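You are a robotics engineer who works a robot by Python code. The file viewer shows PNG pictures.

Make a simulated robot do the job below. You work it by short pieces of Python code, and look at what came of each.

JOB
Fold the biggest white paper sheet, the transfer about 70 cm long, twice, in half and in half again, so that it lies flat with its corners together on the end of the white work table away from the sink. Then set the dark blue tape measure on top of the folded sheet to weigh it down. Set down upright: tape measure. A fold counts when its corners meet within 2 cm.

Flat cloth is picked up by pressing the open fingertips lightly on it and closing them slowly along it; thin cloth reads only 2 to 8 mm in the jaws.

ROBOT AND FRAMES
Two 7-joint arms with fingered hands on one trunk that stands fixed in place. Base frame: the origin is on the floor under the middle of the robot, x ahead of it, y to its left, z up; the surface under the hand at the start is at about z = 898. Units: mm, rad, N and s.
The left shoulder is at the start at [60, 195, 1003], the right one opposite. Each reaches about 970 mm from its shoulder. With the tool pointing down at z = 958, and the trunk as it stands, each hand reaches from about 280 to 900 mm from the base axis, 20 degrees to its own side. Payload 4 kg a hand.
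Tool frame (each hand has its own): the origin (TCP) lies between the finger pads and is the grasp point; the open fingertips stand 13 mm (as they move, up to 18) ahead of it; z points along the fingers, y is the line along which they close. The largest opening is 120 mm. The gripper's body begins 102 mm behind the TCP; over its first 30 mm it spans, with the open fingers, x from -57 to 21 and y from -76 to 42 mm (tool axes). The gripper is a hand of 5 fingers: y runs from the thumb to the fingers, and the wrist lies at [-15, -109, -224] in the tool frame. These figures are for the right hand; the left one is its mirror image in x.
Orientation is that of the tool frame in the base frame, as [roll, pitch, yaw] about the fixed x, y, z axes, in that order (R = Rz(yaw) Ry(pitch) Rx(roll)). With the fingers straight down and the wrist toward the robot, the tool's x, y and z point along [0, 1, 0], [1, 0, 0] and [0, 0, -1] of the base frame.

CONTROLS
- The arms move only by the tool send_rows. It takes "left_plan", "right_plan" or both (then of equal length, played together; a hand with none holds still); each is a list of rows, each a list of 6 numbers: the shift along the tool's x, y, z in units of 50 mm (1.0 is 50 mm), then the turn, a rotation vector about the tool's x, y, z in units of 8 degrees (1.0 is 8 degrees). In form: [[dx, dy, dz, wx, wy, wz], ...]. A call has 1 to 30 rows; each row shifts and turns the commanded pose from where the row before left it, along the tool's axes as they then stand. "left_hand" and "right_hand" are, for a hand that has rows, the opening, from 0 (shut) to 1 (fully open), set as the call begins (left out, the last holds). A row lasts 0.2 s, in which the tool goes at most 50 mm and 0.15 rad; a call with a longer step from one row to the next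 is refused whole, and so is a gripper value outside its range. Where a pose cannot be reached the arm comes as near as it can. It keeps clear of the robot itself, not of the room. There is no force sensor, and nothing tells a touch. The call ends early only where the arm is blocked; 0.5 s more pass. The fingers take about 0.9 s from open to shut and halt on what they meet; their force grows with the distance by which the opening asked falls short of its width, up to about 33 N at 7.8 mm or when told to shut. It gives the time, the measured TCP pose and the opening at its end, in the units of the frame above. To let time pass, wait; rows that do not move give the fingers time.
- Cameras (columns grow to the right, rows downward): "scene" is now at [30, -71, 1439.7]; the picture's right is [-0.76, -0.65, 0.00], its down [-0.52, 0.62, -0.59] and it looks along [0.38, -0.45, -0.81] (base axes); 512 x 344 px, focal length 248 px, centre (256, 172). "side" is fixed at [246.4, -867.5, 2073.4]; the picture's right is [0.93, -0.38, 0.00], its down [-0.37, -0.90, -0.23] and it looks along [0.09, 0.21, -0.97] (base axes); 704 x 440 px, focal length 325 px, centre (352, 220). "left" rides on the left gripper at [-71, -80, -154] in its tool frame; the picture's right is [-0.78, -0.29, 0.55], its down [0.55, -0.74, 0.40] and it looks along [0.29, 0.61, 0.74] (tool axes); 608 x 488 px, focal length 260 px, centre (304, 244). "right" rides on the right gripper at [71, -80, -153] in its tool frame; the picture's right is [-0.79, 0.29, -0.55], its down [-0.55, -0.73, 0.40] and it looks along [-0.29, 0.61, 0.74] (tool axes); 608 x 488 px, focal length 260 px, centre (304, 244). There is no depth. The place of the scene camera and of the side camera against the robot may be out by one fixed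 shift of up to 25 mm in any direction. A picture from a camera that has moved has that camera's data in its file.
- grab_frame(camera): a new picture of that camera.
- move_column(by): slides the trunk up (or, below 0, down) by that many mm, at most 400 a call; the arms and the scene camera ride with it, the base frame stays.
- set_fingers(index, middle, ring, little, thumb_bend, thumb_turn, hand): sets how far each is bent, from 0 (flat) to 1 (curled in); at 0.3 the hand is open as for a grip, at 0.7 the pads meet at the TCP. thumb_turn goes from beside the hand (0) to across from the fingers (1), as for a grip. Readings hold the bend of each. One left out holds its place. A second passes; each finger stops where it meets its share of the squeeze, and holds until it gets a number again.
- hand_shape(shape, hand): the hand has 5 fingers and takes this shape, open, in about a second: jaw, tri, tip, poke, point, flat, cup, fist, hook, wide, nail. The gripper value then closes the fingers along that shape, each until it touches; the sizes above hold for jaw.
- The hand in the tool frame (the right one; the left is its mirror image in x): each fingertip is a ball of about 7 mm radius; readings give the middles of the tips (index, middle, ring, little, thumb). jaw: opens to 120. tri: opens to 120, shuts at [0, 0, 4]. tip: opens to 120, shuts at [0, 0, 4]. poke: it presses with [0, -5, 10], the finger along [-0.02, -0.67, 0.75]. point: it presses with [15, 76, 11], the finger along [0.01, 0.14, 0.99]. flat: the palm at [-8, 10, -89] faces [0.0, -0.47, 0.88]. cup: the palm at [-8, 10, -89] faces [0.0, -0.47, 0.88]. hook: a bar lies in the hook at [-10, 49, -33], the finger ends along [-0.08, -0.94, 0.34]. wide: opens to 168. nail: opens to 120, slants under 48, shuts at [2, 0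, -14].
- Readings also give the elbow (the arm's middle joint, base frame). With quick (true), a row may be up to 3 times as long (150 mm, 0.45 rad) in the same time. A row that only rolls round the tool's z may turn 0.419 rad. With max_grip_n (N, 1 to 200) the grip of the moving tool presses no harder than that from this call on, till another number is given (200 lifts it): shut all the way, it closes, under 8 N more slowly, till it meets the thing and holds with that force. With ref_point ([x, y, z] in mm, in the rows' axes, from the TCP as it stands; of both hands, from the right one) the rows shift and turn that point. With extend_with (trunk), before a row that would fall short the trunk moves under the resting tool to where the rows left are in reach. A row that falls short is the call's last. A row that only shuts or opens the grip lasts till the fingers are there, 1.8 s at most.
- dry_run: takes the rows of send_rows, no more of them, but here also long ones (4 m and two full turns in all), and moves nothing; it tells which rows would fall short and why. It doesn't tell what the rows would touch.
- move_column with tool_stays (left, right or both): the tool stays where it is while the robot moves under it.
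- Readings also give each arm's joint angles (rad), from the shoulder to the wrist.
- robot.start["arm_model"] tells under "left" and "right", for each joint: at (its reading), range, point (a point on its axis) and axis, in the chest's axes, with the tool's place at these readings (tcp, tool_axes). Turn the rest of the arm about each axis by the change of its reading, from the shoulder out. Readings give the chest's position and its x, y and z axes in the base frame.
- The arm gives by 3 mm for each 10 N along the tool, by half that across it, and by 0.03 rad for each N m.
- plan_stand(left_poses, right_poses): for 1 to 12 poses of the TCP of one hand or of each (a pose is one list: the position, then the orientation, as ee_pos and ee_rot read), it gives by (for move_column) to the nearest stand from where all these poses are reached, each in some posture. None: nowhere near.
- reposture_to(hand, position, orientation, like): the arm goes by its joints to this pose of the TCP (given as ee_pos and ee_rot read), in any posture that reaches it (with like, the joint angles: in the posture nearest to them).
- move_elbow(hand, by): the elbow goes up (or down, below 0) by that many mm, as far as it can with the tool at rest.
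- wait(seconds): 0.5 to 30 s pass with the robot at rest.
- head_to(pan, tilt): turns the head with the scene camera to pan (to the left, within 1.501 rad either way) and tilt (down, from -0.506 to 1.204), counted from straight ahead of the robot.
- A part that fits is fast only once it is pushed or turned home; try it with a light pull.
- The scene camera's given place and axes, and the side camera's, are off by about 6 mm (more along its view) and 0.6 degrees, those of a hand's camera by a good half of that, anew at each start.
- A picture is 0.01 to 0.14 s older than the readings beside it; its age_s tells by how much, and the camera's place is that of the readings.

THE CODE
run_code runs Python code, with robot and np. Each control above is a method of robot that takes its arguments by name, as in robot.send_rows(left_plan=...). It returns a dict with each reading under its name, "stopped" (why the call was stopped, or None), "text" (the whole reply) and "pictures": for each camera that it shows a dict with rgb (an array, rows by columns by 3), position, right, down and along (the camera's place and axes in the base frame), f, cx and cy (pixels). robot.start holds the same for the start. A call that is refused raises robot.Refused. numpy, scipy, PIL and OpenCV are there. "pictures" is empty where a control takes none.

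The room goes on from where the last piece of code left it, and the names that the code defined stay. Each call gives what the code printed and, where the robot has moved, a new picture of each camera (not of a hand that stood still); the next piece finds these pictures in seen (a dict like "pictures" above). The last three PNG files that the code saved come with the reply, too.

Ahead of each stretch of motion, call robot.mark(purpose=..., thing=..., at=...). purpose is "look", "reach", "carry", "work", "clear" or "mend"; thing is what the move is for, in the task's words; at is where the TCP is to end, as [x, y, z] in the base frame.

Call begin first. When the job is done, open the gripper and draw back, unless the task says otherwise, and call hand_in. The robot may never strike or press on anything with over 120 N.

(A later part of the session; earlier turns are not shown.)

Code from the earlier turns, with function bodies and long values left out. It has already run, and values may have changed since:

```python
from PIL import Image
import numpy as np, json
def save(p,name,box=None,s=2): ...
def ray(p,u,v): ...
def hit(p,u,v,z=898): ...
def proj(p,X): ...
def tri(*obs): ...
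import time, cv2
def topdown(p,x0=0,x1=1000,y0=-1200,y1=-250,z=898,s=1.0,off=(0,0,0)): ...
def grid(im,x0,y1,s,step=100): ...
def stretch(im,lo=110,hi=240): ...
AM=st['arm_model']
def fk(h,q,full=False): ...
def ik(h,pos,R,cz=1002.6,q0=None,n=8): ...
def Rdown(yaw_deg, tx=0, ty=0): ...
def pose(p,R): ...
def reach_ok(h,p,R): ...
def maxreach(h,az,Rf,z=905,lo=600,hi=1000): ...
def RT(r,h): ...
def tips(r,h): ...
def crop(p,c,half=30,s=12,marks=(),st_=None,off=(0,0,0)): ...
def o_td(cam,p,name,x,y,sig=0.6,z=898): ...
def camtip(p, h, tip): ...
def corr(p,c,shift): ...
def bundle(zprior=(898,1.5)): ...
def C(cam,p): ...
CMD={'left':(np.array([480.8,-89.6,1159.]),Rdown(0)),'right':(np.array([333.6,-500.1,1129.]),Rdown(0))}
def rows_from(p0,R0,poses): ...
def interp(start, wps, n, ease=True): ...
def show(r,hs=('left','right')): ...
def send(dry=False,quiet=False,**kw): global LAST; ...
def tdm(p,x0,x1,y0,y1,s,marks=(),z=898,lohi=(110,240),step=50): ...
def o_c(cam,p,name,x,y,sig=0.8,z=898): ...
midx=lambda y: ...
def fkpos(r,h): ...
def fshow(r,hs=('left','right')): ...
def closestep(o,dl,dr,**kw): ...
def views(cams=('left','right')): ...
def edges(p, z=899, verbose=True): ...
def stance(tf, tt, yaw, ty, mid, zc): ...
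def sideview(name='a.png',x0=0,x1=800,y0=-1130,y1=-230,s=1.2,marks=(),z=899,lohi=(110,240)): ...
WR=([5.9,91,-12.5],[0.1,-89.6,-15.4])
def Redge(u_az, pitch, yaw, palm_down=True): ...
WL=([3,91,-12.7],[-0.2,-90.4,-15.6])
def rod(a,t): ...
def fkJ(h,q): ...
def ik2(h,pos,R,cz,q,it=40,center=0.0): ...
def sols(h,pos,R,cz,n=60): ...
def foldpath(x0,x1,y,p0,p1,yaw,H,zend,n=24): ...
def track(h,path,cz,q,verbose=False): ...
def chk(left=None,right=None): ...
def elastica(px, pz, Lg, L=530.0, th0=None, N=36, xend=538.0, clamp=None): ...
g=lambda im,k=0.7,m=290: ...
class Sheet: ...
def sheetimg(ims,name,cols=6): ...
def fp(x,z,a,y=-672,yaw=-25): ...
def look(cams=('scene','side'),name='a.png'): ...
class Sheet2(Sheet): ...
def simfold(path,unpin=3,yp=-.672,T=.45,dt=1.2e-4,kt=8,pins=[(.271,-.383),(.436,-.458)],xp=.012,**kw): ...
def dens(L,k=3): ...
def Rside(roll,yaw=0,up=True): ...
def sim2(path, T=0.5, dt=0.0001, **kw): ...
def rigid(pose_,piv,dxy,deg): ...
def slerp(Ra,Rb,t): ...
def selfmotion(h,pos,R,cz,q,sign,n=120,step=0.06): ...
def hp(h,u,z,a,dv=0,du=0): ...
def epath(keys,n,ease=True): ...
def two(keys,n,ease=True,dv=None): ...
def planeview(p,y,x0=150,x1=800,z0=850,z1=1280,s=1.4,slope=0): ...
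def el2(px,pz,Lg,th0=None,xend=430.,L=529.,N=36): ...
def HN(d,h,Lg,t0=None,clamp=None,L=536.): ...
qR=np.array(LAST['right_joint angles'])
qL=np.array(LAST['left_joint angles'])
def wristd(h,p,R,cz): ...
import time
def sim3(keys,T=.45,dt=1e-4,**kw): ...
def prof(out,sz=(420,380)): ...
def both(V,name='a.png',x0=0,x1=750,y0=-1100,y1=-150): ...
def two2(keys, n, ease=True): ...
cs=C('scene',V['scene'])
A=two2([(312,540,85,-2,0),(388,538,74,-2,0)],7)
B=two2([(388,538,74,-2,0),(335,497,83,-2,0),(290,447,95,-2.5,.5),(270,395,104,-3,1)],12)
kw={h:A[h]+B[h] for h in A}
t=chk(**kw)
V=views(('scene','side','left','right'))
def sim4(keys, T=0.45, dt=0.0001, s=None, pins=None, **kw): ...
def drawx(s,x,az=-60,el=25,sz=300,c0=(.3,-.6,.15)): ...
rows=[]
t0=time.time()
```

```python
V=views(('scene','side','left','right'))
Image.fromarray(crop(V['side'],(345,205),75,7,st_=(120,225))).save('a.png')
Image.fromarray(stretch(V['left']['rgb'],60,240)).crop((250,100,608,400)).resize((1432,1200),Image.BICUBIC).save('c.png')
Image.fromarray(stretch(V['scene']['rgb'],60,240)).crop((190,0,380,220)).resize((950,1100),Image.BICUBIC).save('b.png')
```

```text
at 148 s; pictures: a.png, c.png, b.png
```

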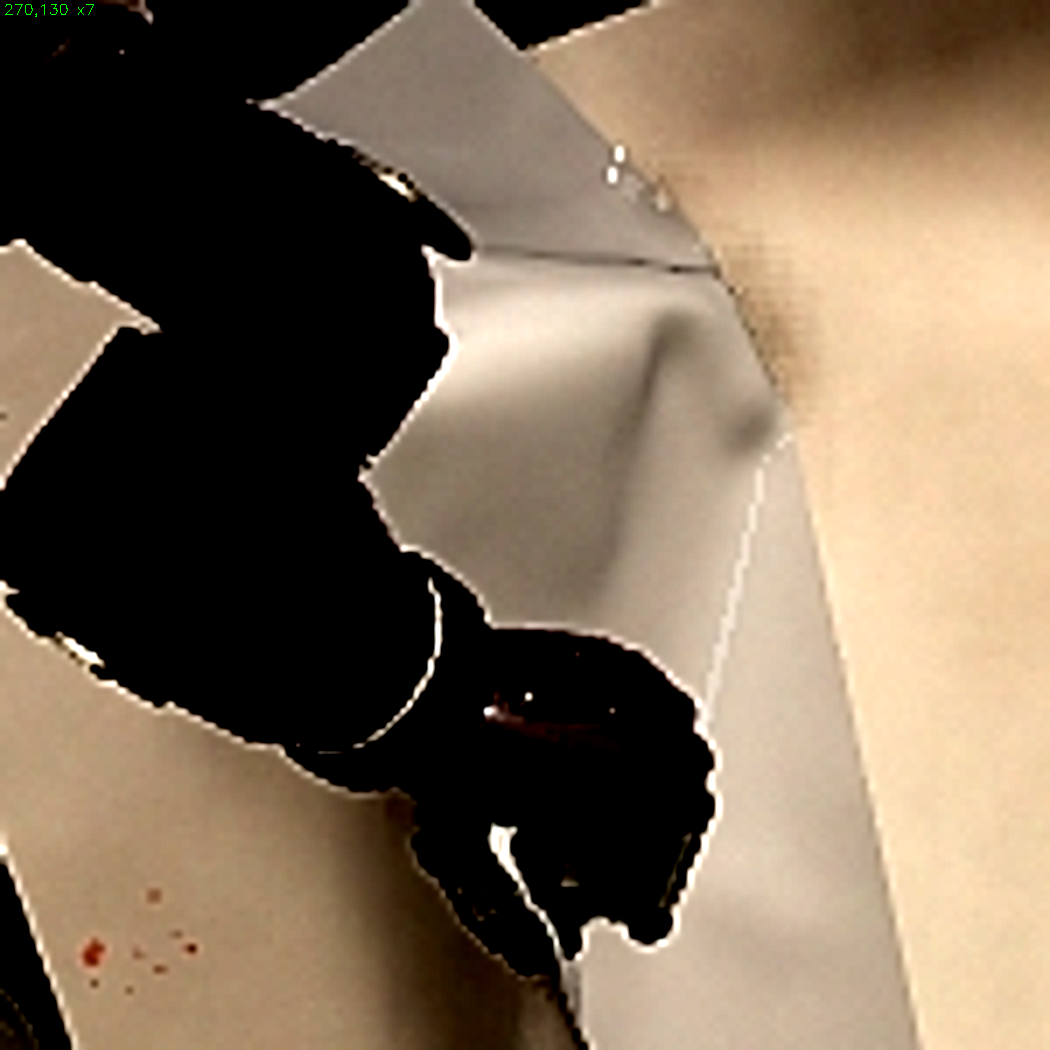

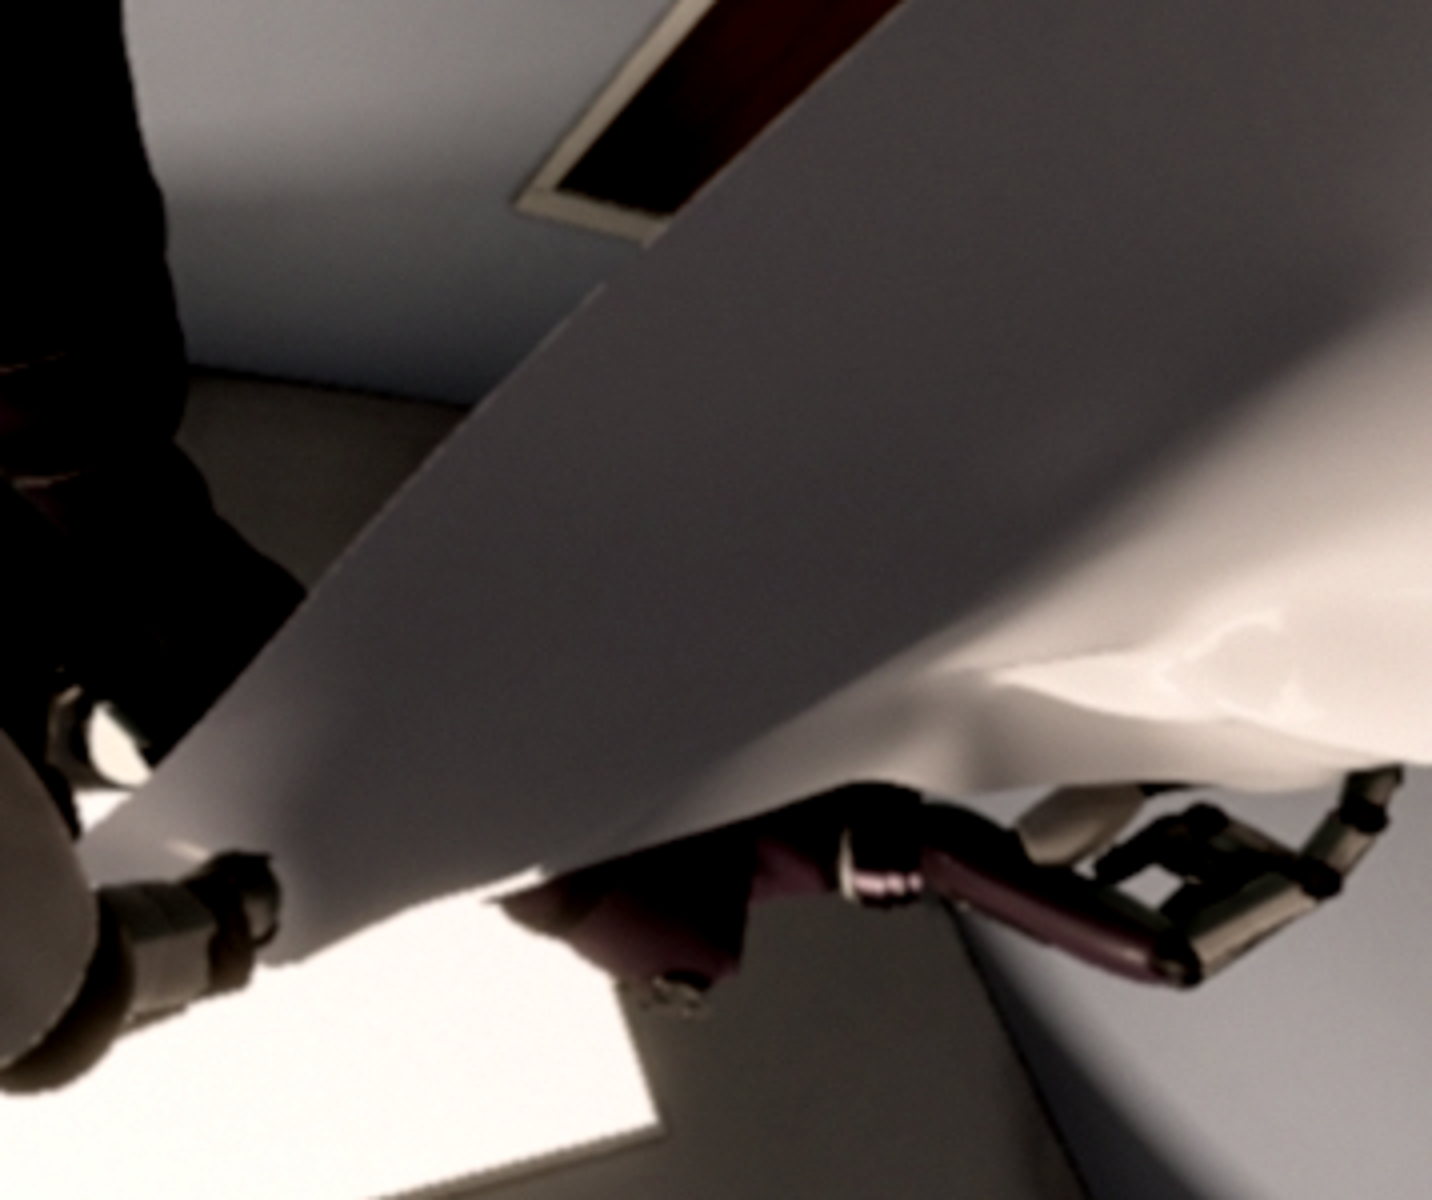

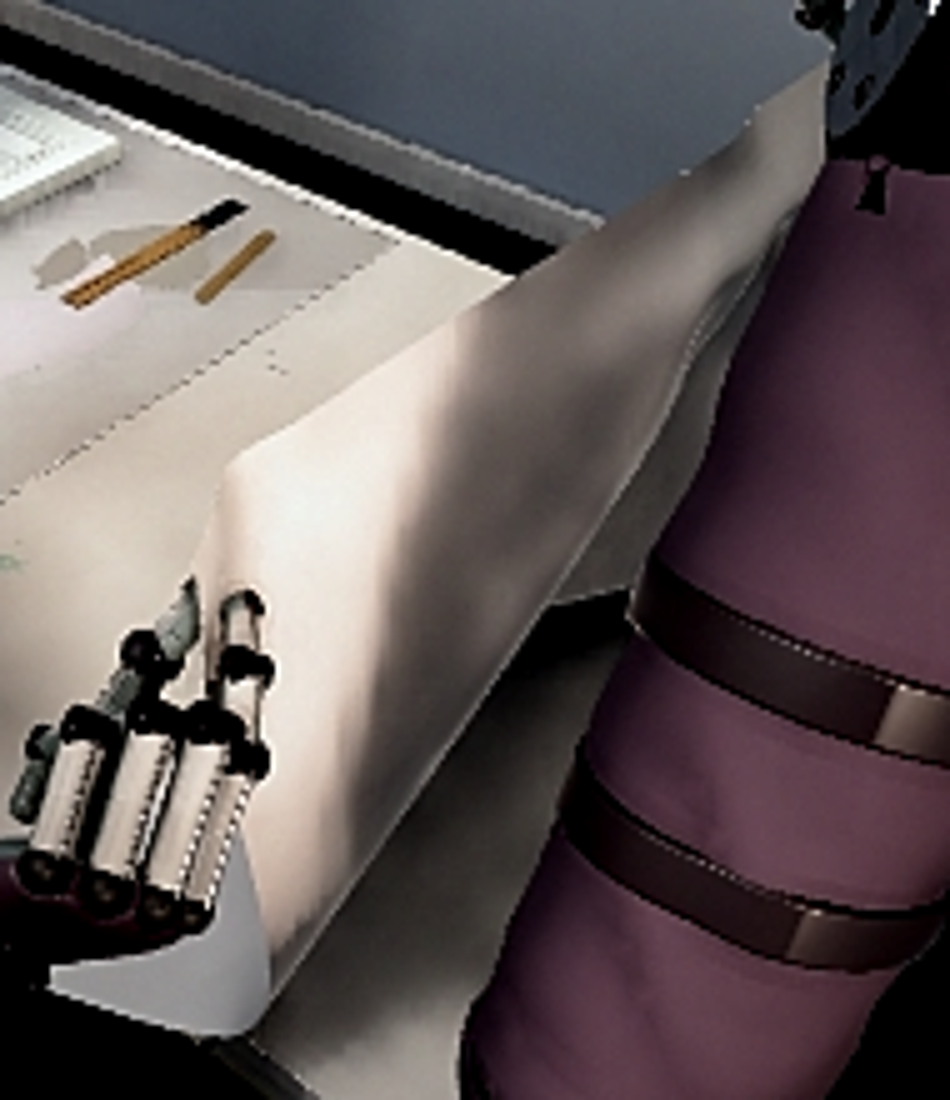

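```python
import copy
rows=[];t0=time.time()
K=[(388,538,84,0),(388,538,80,10),(335,497,83,10),(290,447,92,10),(270,395,100,10)]
s0,o=sim4(K,Lg=.07,mu=.35,nx=13,ny=15,k=200.,dt=8e-5,diag=0)
for pre in ([],[(330,340,112,10)]):
    s=copy.deepcopy(s0);K2=[K[-1]]+pre;k=K2[-1]
    K2+=[k+('r',),k+('r',),k+('r',),(340,260,130,10,'r'),(380,160,145,10,'r'),(385,70,145,10,'r'),(385,70,145,10,'r')]
    s,o=sim4(K2,s=s,dt=8e-5);o=o[-6:]
    rows.append(np.hstack([drawx(s,x,az=50) for x in o]));print([np.round(x.reshape(13,15,3)[0,-1]*1e3).astype(int).tolist() for x in o],np.round(o[-1].reshape(13,15,3)[-1,[0,-1]]*1e3),round(time.time()-t0))
Image.fromarray(np.vstack(rows)).save('a.png')
```

```text
[[428, -495, 0], [431, -494, 0], [454, -376, 0], [399, -283, 0], [399, -268, 0], [399, -266, 0]] [[ 433. -963.    0.]
 [ 399. -266.    0.]] 17
[[548, -456, 0], [545, -458, 0], [484, -375, 0], [425, -294, 0], [416, -273, 0], [415, -265, 0]] [[ 428. -963.    0.]
 [ 415. -265.    0.]] 31
at 148 s; pictures: a.png
```

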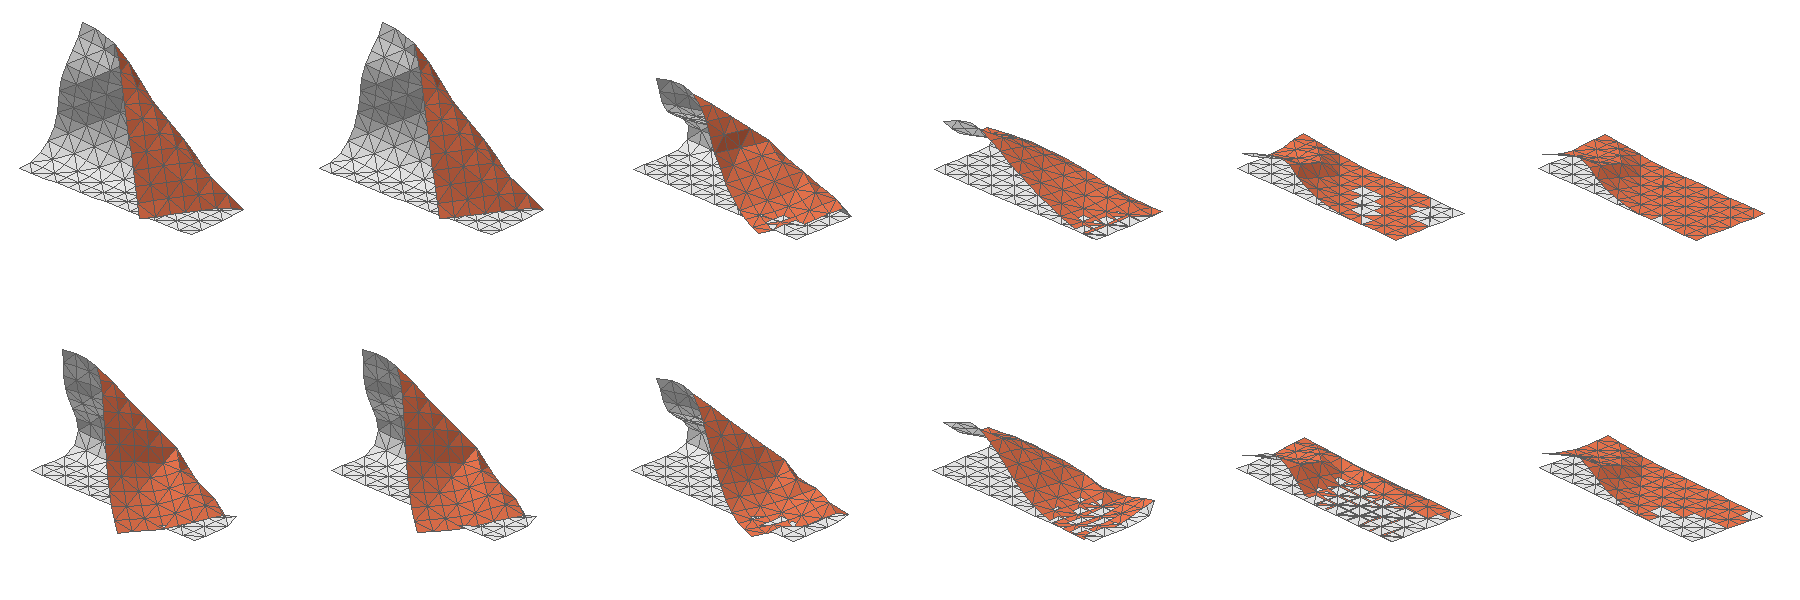

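```python
def lowest(h,p,R):
    sx=1 if h=='right' else -1
    P=[((-15*sx,-109,-224),55),((71*sx,-80,-153),32),((0,-76,-102),0),((21*sx,-76,-102),0),((-57*sx,-76,-102),0),((-57*sx,42,-102),0),((21*sx,42,-102),0),((0,-45,-50),14),((0,-8,4),7),((0,7,5),7),((-45*sx,40,-60),12)]
    return min((p+R@np.array(q))[2]-r for q,r in P)-899
for k in [(300,538,90),(330,532,86),(380,522,80),(420,505,76),(460,470,74),(500,410,70),(520,330,62),(500,240,52),(450,160,42),(390,100,36),(360,55,35),(360,45,40)]:
    o=[]
    for hh,q in (('right',qR),('left',qL)):
        p,R=hp(hh,*k,0);e,q2,pts=ik2(hh,p,R,1166,q,80,1.0);rg=np.array(AM[hh]['range'])
        o.append('%s e%.0f w%.0f m%.2f low%.0f'%(hh[0],e,wristd(hh,p,R,1166),np.minimum(q2-rg[:,0],rg[:,1]-q2).min(),lowest(hh,p,R)))
    print(k,o)
K=[(270,395,104,-3,1),(290,460,97,0,-2),(300,538,90,2,-4),(380,522,80,2,-4),(460,470,74,2,-4),(520,330,62,1,-3),(450,160,42,1,-3),(360,55,35,1,-3)]
print(chk(**two2(K,30,False)))
```

```text
(300, 538, 90) ['r e0 w701 m0.68 low537', 'l e0 w470 m0.65 low350']
(330, 532, 86) ['r e0 w695 m0.79 low531', 'l e0 w499 m0.61 low349']
(380, 522, 80) ['r e0 w687 m0.89 low521', 'l e0 w549 m0.55 low349']
(420, 505, 76) ['r e0 w677 m0.98 low503', 'l e0 w586 m0.52 low340']
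(460, 470, 74) ['r e0 w665 m0.99 low468', 'l e0 w617 m0.51 low309']
(500, 410, 70) ['r e0 w639 m0.96 low407', 'l e0 w651 m0.45 low257']
(520, 330, 62) ['r e0 w596 m0.74 low326', 'l e0 w675 m0.38 low196']
(500, 240, 52) ['r e0 w549 m0.75 low235', 'l e0 w667 m0.44 low132']
(450, 160, 42) ['r e0 w523 m0.25 low139', 'l e0 w632 m0.62 low69']
(390, 100, 36) ['r e20 w522 m0.04 low66', 'l e0 w590 m0.71 low13']
(360, 55, 35) ['r e0 w531 m0.10 low19', 'l e0 w577 m0.66 low-31']
(360, 45, 40) ['r e0 w529 m0.13 low20', 'l e0 w587 m0.60 low-45']
every row is in reach
at 148 s; pictures: scene, side
```

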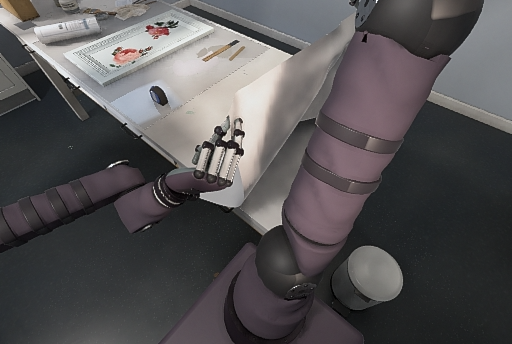

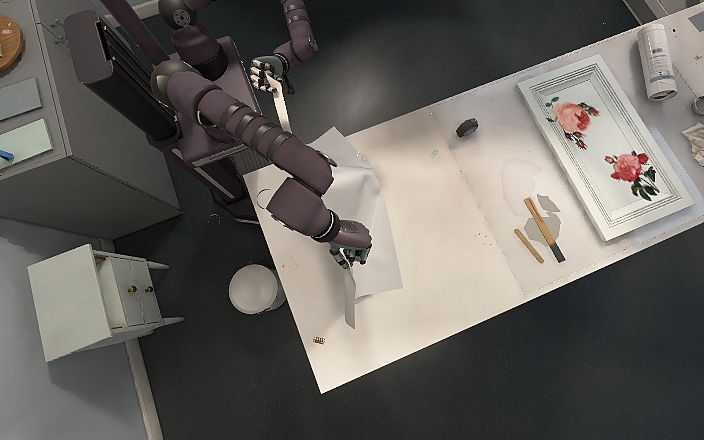

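```python
robot.mark(purpose='mend',thing='white paper sheet',at=[260,-804,1447])
kw=two2([(270,395,104,-3,1),(266,470,97,-1,-1),(268,539,92,2,-4)],9)
t=chk(**kw);print(t)
if 'short' not in t: r=send(**kw)
time.sleep(2.5)
V=views(('scene','side','left','right'));both(V)
```

```text
every row is in reach
t 150.0 stopped None chest 1166.3
left [ 258.6 -281.2 1426.8] err [-0.7 -1.8  0.8] rot [ 0.1  0.1 -0.3] w 0.1 elbow [348.3, 265.7, 1362.0]
right [ 255.9 -803.7 1449.2] err [-0.   1.4  1.3] rot [-0.   0.1 -0.2] w 0.1 elbow [69.6, -400.8, 1451.8]
at 153 s; pictures: scene, right, left, side, a.png
```

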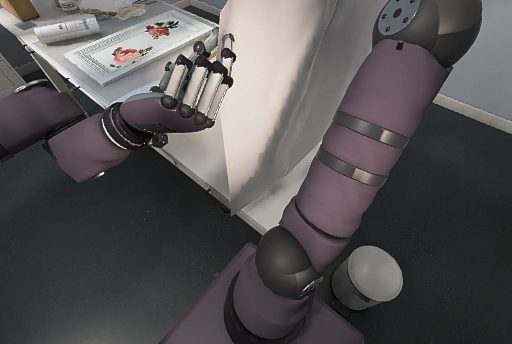

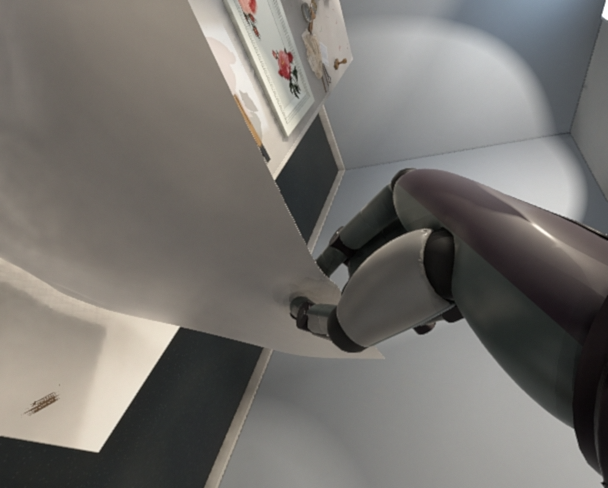

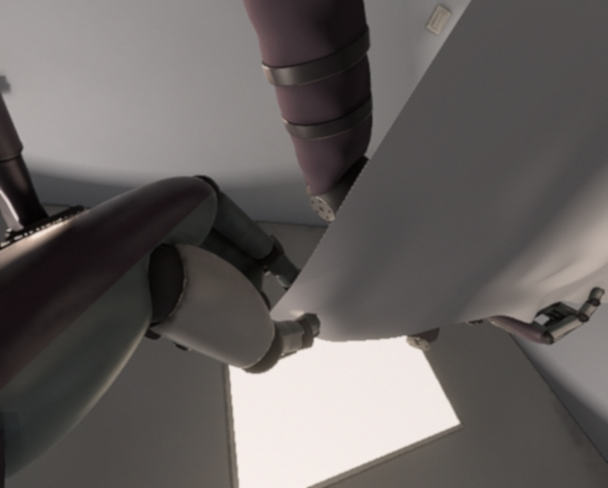

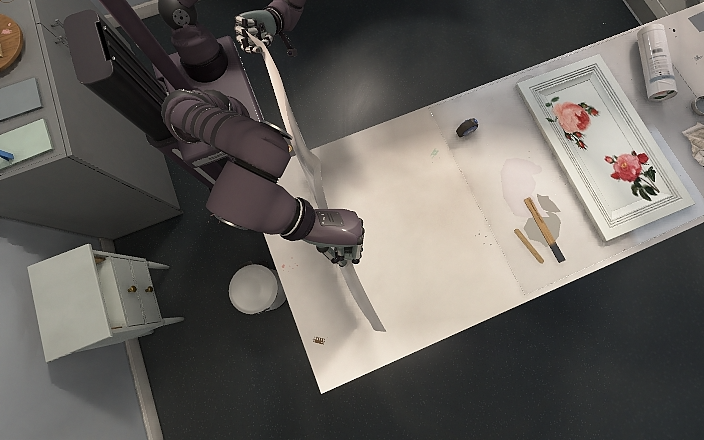

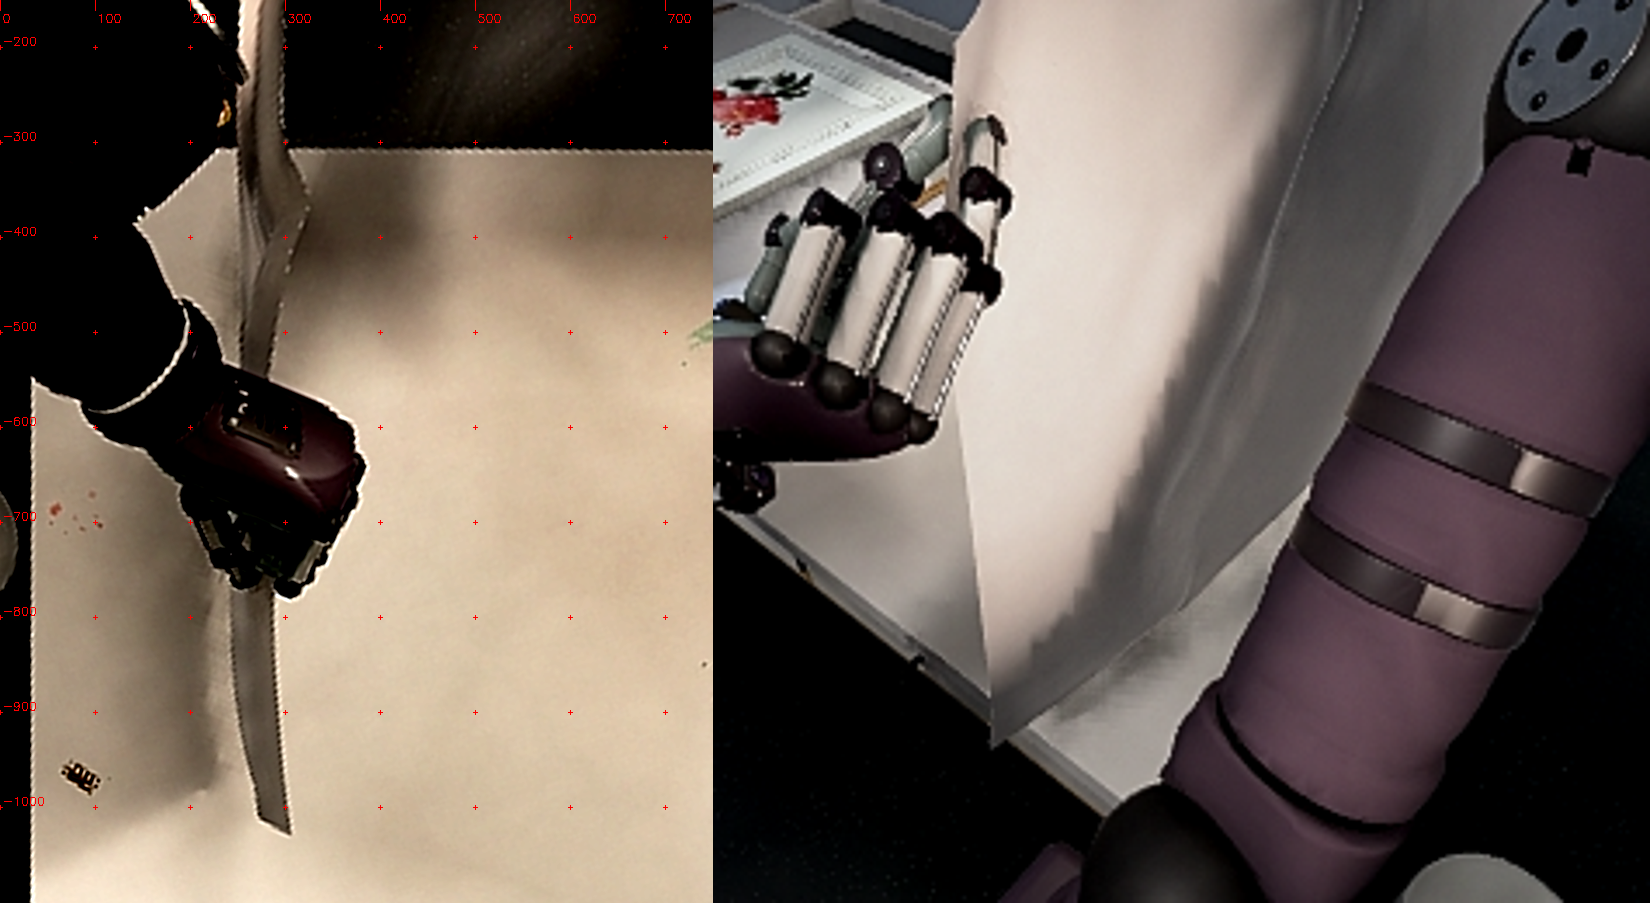

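```python
robot.mark(purpose='work',thing='white paper sheet',at=[470,-802,1280])
kw=two2([(268,539,92,2,-4),(295,526,92,1.5,-3.5),(355,508,88,1,-3),(420,470,82,0.5,-2),(470,415,75,0,-2),(490,365,69,0,-2)],16)
t=chk(**kw);print(t)
if 'short' not in t: r=send(**kw)
time.sleep(1.5)
V=views(('scene','side','left','right'));both(V)
```

```text
every row is in reach
t 157.4 stopped None chest 1167.6
left [ 485.3 -286.3 1250. ] err [-0.8 -0.5 -1.6] rot [ 0.  -0.  -0.1] w 0.1 elbow [403.1, 172.9, 1260.4]
right [ 473.2 -806.8 1275. ] err [-0.6  0.5  0.6] rot [ 0.2 -0.1 -0.2] w 0.1 elbow [62.8, -419.8, 1442.5]
at 158 s; pictures: scene, right, left, side, a.png
```

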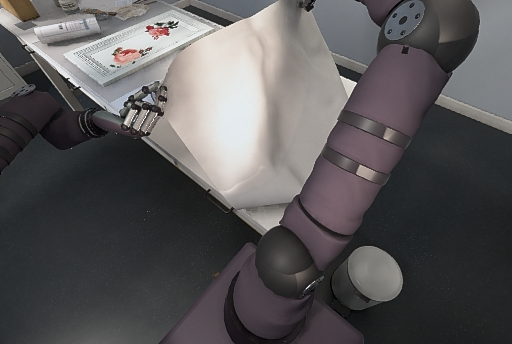

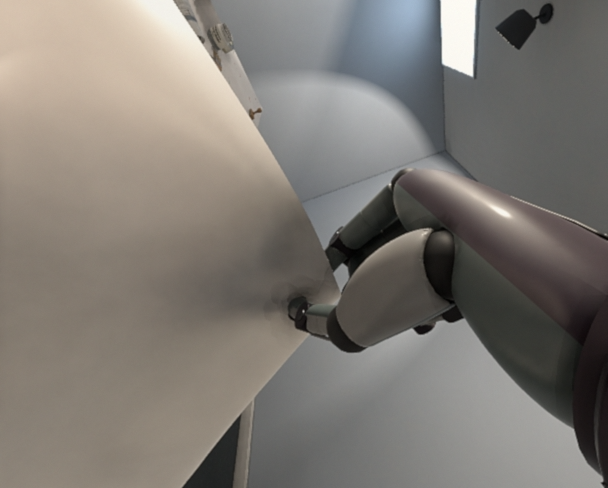

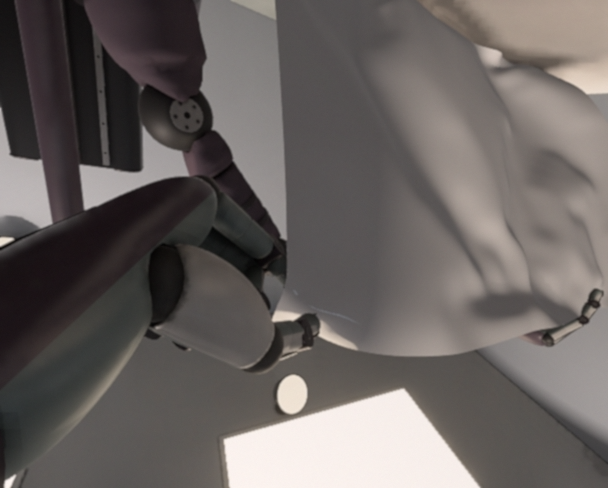

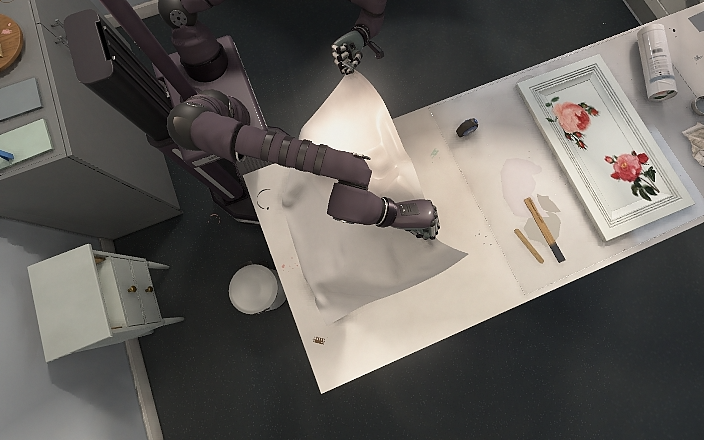

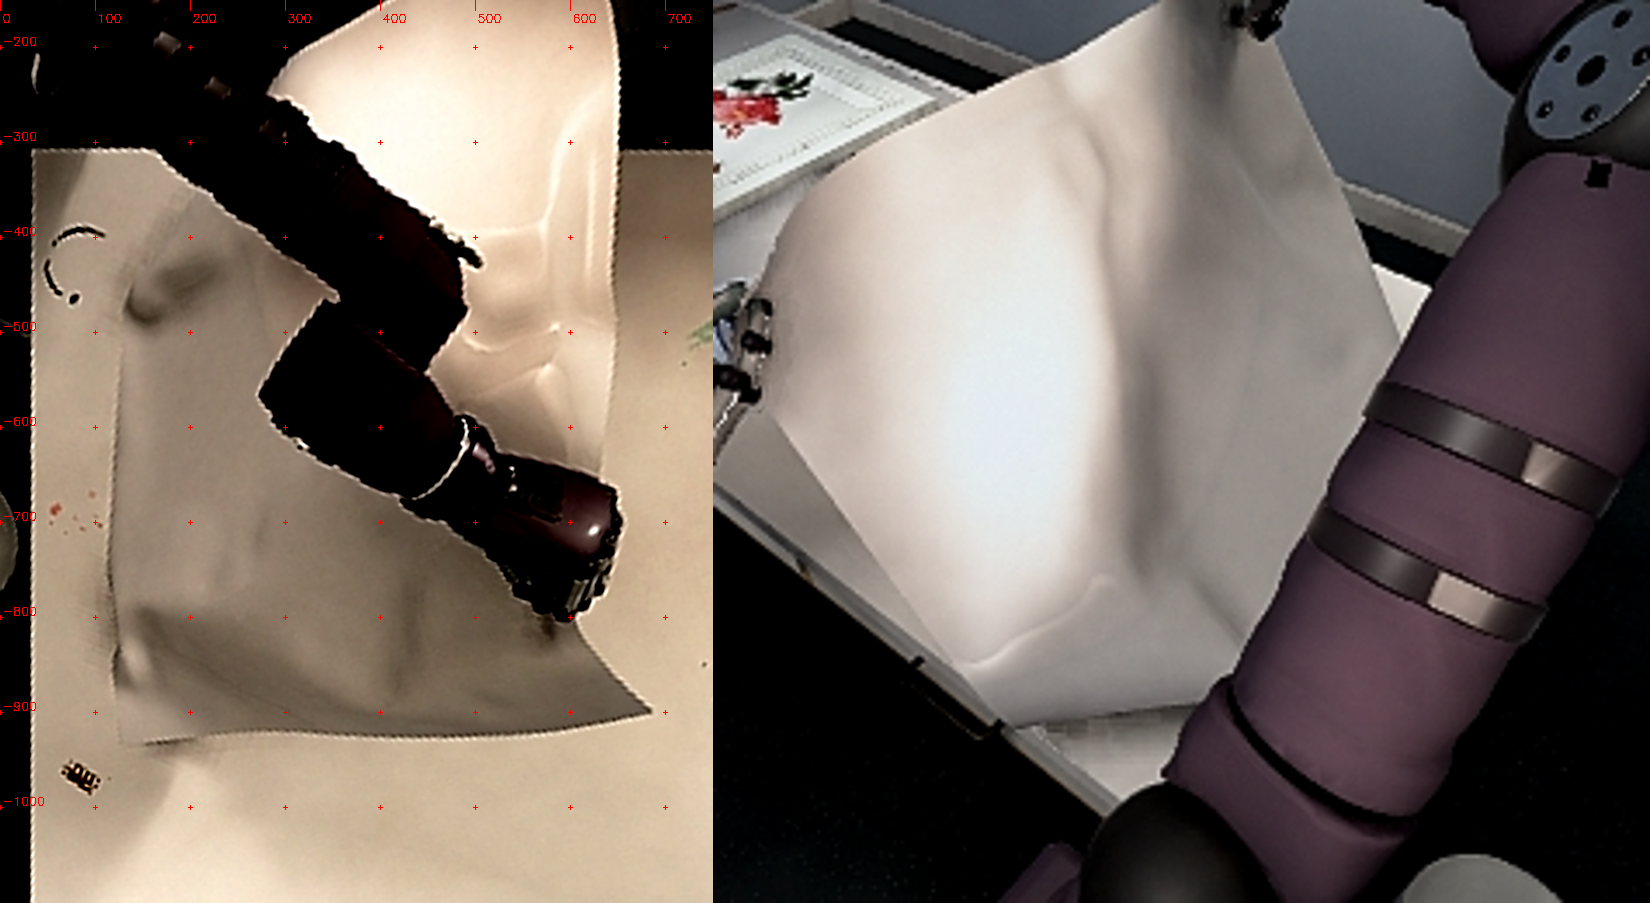

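```python
rows=[];t0=time.time()
def ramp_state(Lg,mu=.3):
    s=Sheet2(x0=0,y0=-.955,Lg=Lg,mu=mu,nx=13,ny=15,k=300.,diag=0);a=np.radians(136);d=s.U[:,0]-.03
    s.x=np.stack([.59+d*np.cos(a),s.U[:,1],.369-d*np.sin(a)],1);return s
pin=[((.53,-.45),None),((.53,-.62),None),((.545,-.62),None)]
for Lg in (.08,.13):
    s=ramp_state(Lg)
    K=[(590,369,120,0),(590,330,115,0,'l'),(590,300,110,0,'l'),(590,300,110,0,'l')]
    s,o1=sim4(K,s=s,dt=6e-5);x0=s.x.reshape(13,15,3)[-1,:,0].mean()*1e3;print('lower edge',np.round(s.x.reshape(13,15,3)[-1,[0,-1]]*1e3))
    K=[K[-1]]+[(x0+dx,h,a,0,'l',pin) for dx,h,a in((330,220,75),(230,200,50),(150,130,30),(100,60,15),(100,60,15))]+[(x0+35,25,5,0,'l'),(x0+35,25,5,0,'l')]
    s,o=sim4(K,s=s,dt=6e-5);o=[o1[-1]]+o[:4]+[o[-1]]
    rows.append(np.hstack([drawx(s,x,az=150,c0=(.45,-.6,.1)) for x in o]));print([np.round(x.reshape(13,15,3)[0,0]*1e3).astype(int).tolist() for x in o],np.round(o[-1].reshape(13,15,3)[-1,[0,-1]]*1e3),round(time.time()-t0))
Image.fromarray(np.vstack(rows)).save('a.png')
```

```text
lower edge [[ 280. -813.    0.]
 [ 262. -115.    0.]]
[[838, -799, 8], [838, -799, 2], [827, -803, 43], [784, -815, 92], [712, -837, 107], [559, -888, 0]] [[ 273. -819.    0.]
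 [ 297. -121.    0.]] 24
lower edge [[ 265. -871.    0.]
 [ 221. -174.    4.]]
[[818, -840, 34], [819, -840, 26], [780, -850, 106], [697, -865, 171], [581, -885, 193], [328, -947, 106]] [[ 220. -889.    0.]
 [ 277. -192.    0.]] 41
at 158 s; pictures: a.png
```

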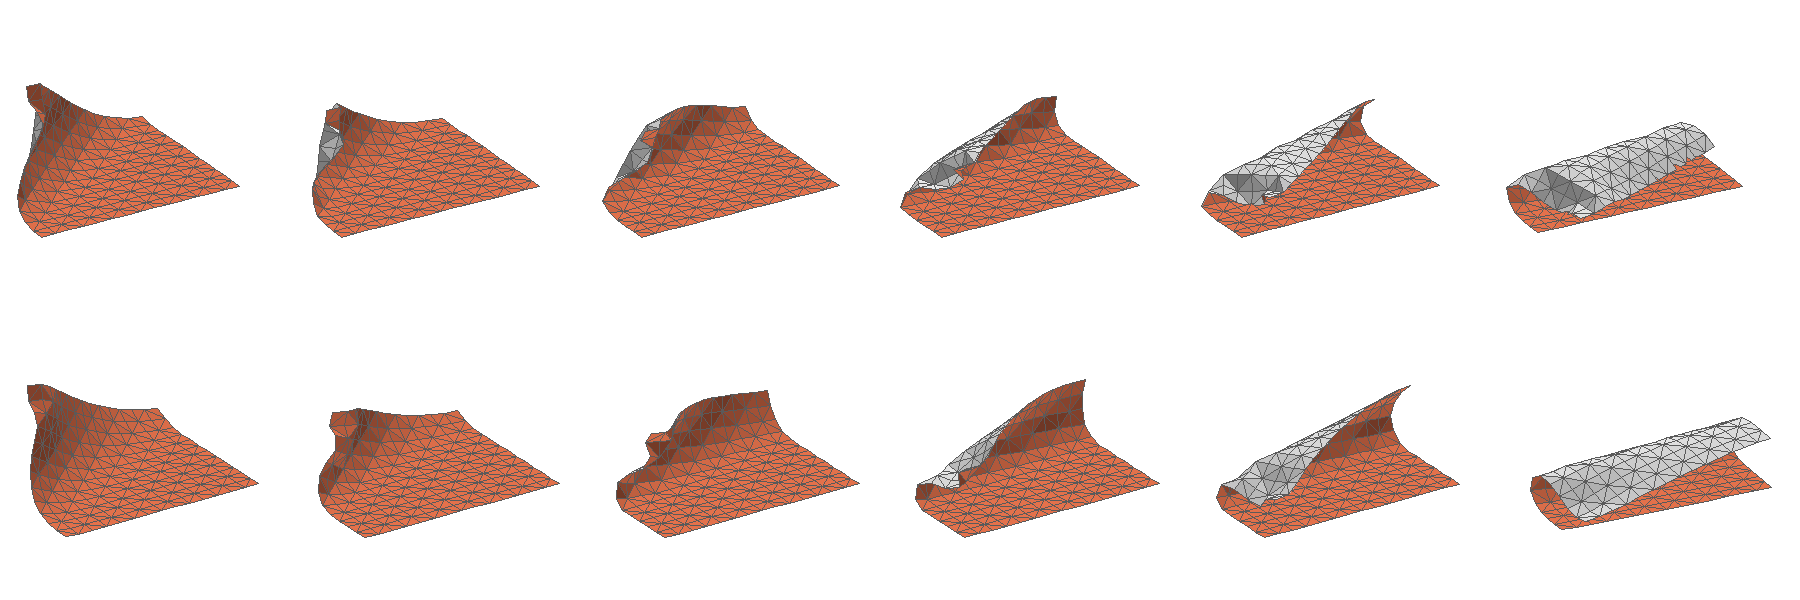

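```python
print(WL,WR)
Pp=stance(*WR,-85,0,(190,-620),902.6);print(Pp[0],np.round(Pp[1],2))
pre=(Pp[0]+[0,0,230],Pp[1])
p0,R0=CMD['right']
path=interp(CMD['right'],[(p0-R0[:,2]*45,R0),(np.array([330,-720,1300.]),slerp(R0,Pp[1],.5)),pre,Pp],26)
print(chk(right=path))
for k in [(490,365,95),(500,330,95),(520,300,90)]: print(k,wristd('left',*hp('left',*k,0),1166),chk(left=interp(CMD['left'],[hp('left',*k,0)],8)))
```

```text
([3, 91, -12.7], [-0.2, -90.4, -15.6]) ([5.9, 91, -12.5], [0.1, -89.6, -15.4])
[ 187.  -619.8  888.6] [[ 1.   0.1  0. ]
 [ 0.1 -1.  -0. ]
 [ 0.   0.  -1. ]]
every row is in reach
(490, 365, 95) 597.8101365631101 every row is in reach
(500, 330, 95) 609.7108570990655 every row is in reach
(520, 300, 90) 640.1823536817537 every row is in reach
at 158 s; pictures: scene, side
```

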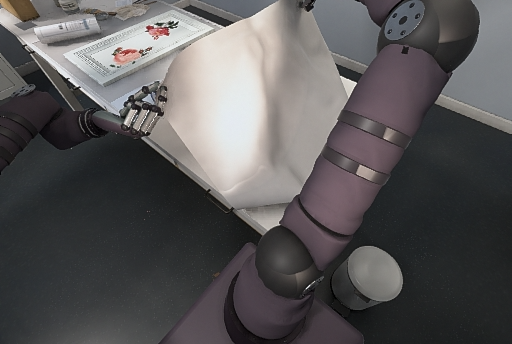

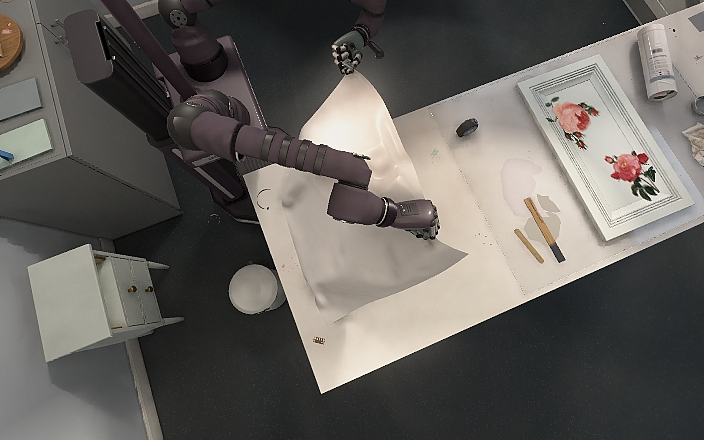

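```python
robot.mark(purpose='reach',thing='white paper sheet (lower half, to pin it)',at=[230,-680,1250])
p0,R0=CMD['right']
Rm=slerp(R0,Pp[1],.8)
pr=[(p0,R0)]*2+interp(CMD['right'],[(p0-R0[:,2]*45,R0),(np.array([350,-750,1310.]),slerp(R0,Pp[1],.4)),(np.array([230,-680,1250.]),Rm)],13)
pl=interp(CMD['left'],[hp('left',492,350,95,0)],15)
t=chk(right=pr,left=pl);print(t)
if 'short' not in t: r=send(right=pr,left=pl,right_hand=0.4)
time.sleep(1.5)
V=views(('scene','side','left','right'));both(V,x1=850)
```

```text
every row is in reach
t 161.7 stopped None chest 1167.3
left [ 482.4 -286.3 1235.3] err [-0.2 -0.6 -1.9] rot [-0.2 -0.1 -0. ] w 0.1 elbow [408.0, 199.6, 1225.1]
right [ 229.5 -676.8 1249.3] err [-0.5  3.2 -0.7] rot [-0.2 -0.   0. ] w 48.5 elbow [209.4, -190.2, 1487.1]
at 164 s; pictures: scene, right, left, side, a.png
```

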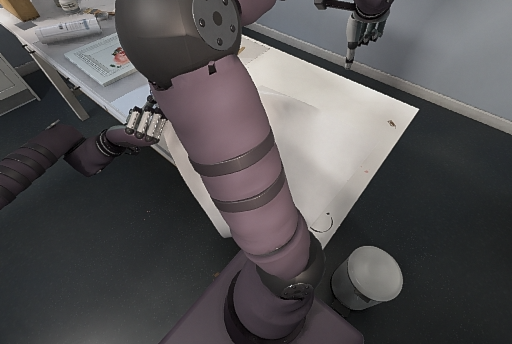

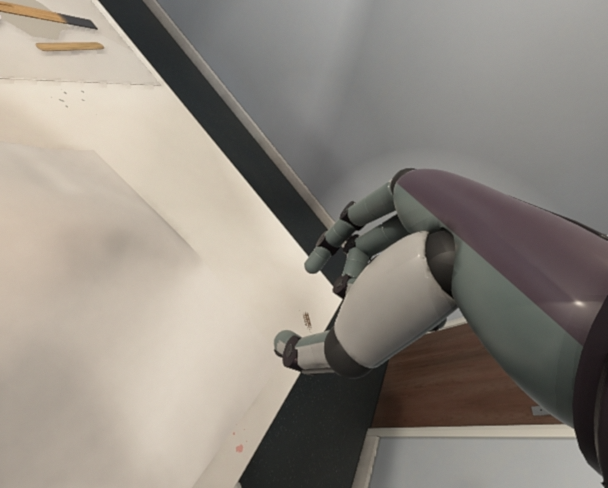

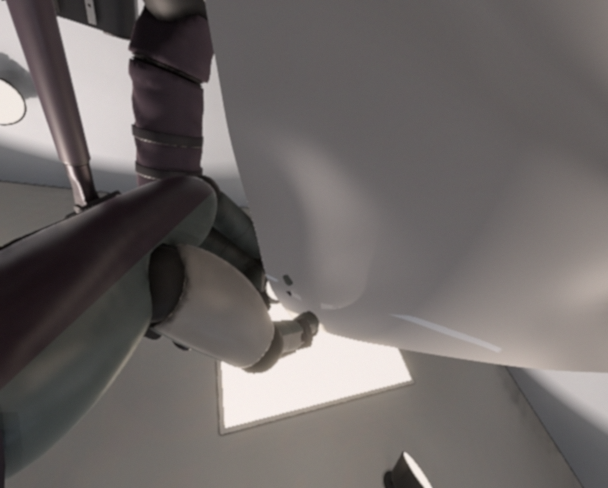

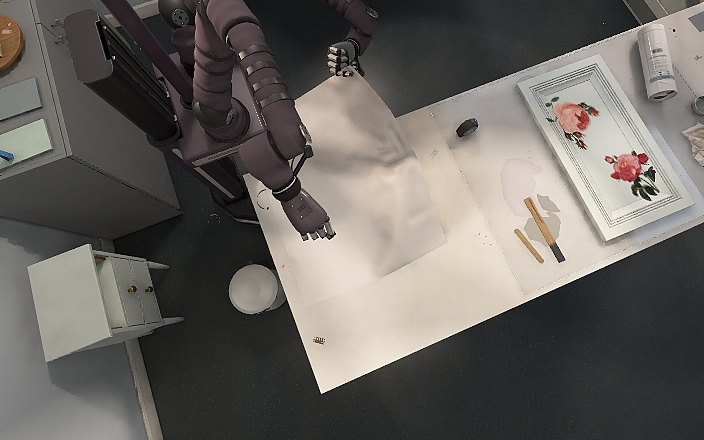

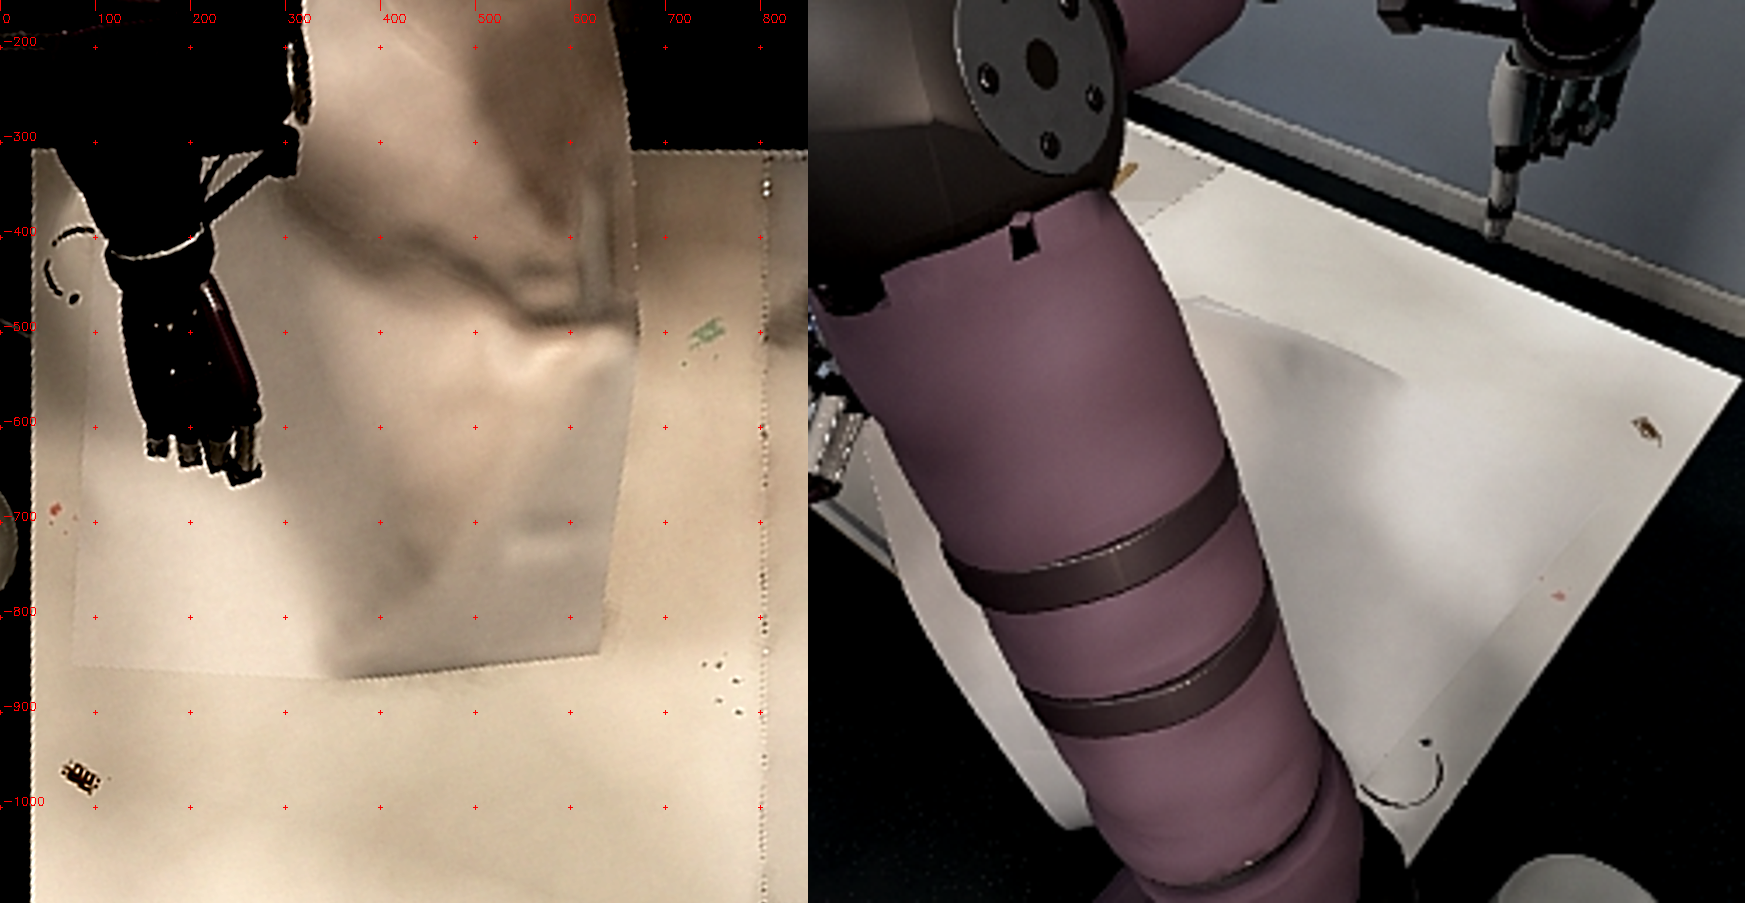

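```python
Image.fromarray(tdm(C('side',V['side']),0,420,-950,-150,1.5,z=899,step=50,lohi=(130,225))).save('a.png')
Image.fromarray(tdm(C('right',V['right']),0,420,-950,-250,1.5,z=899,step=50,lohi='auto')).save('b.png')
Image.fromarray(crop(V['scene'],(215,200),70,7,st_=(20,230))).save('c.png')
```

```text
at 164 s; pictures: a.png, b.png, c.png
```

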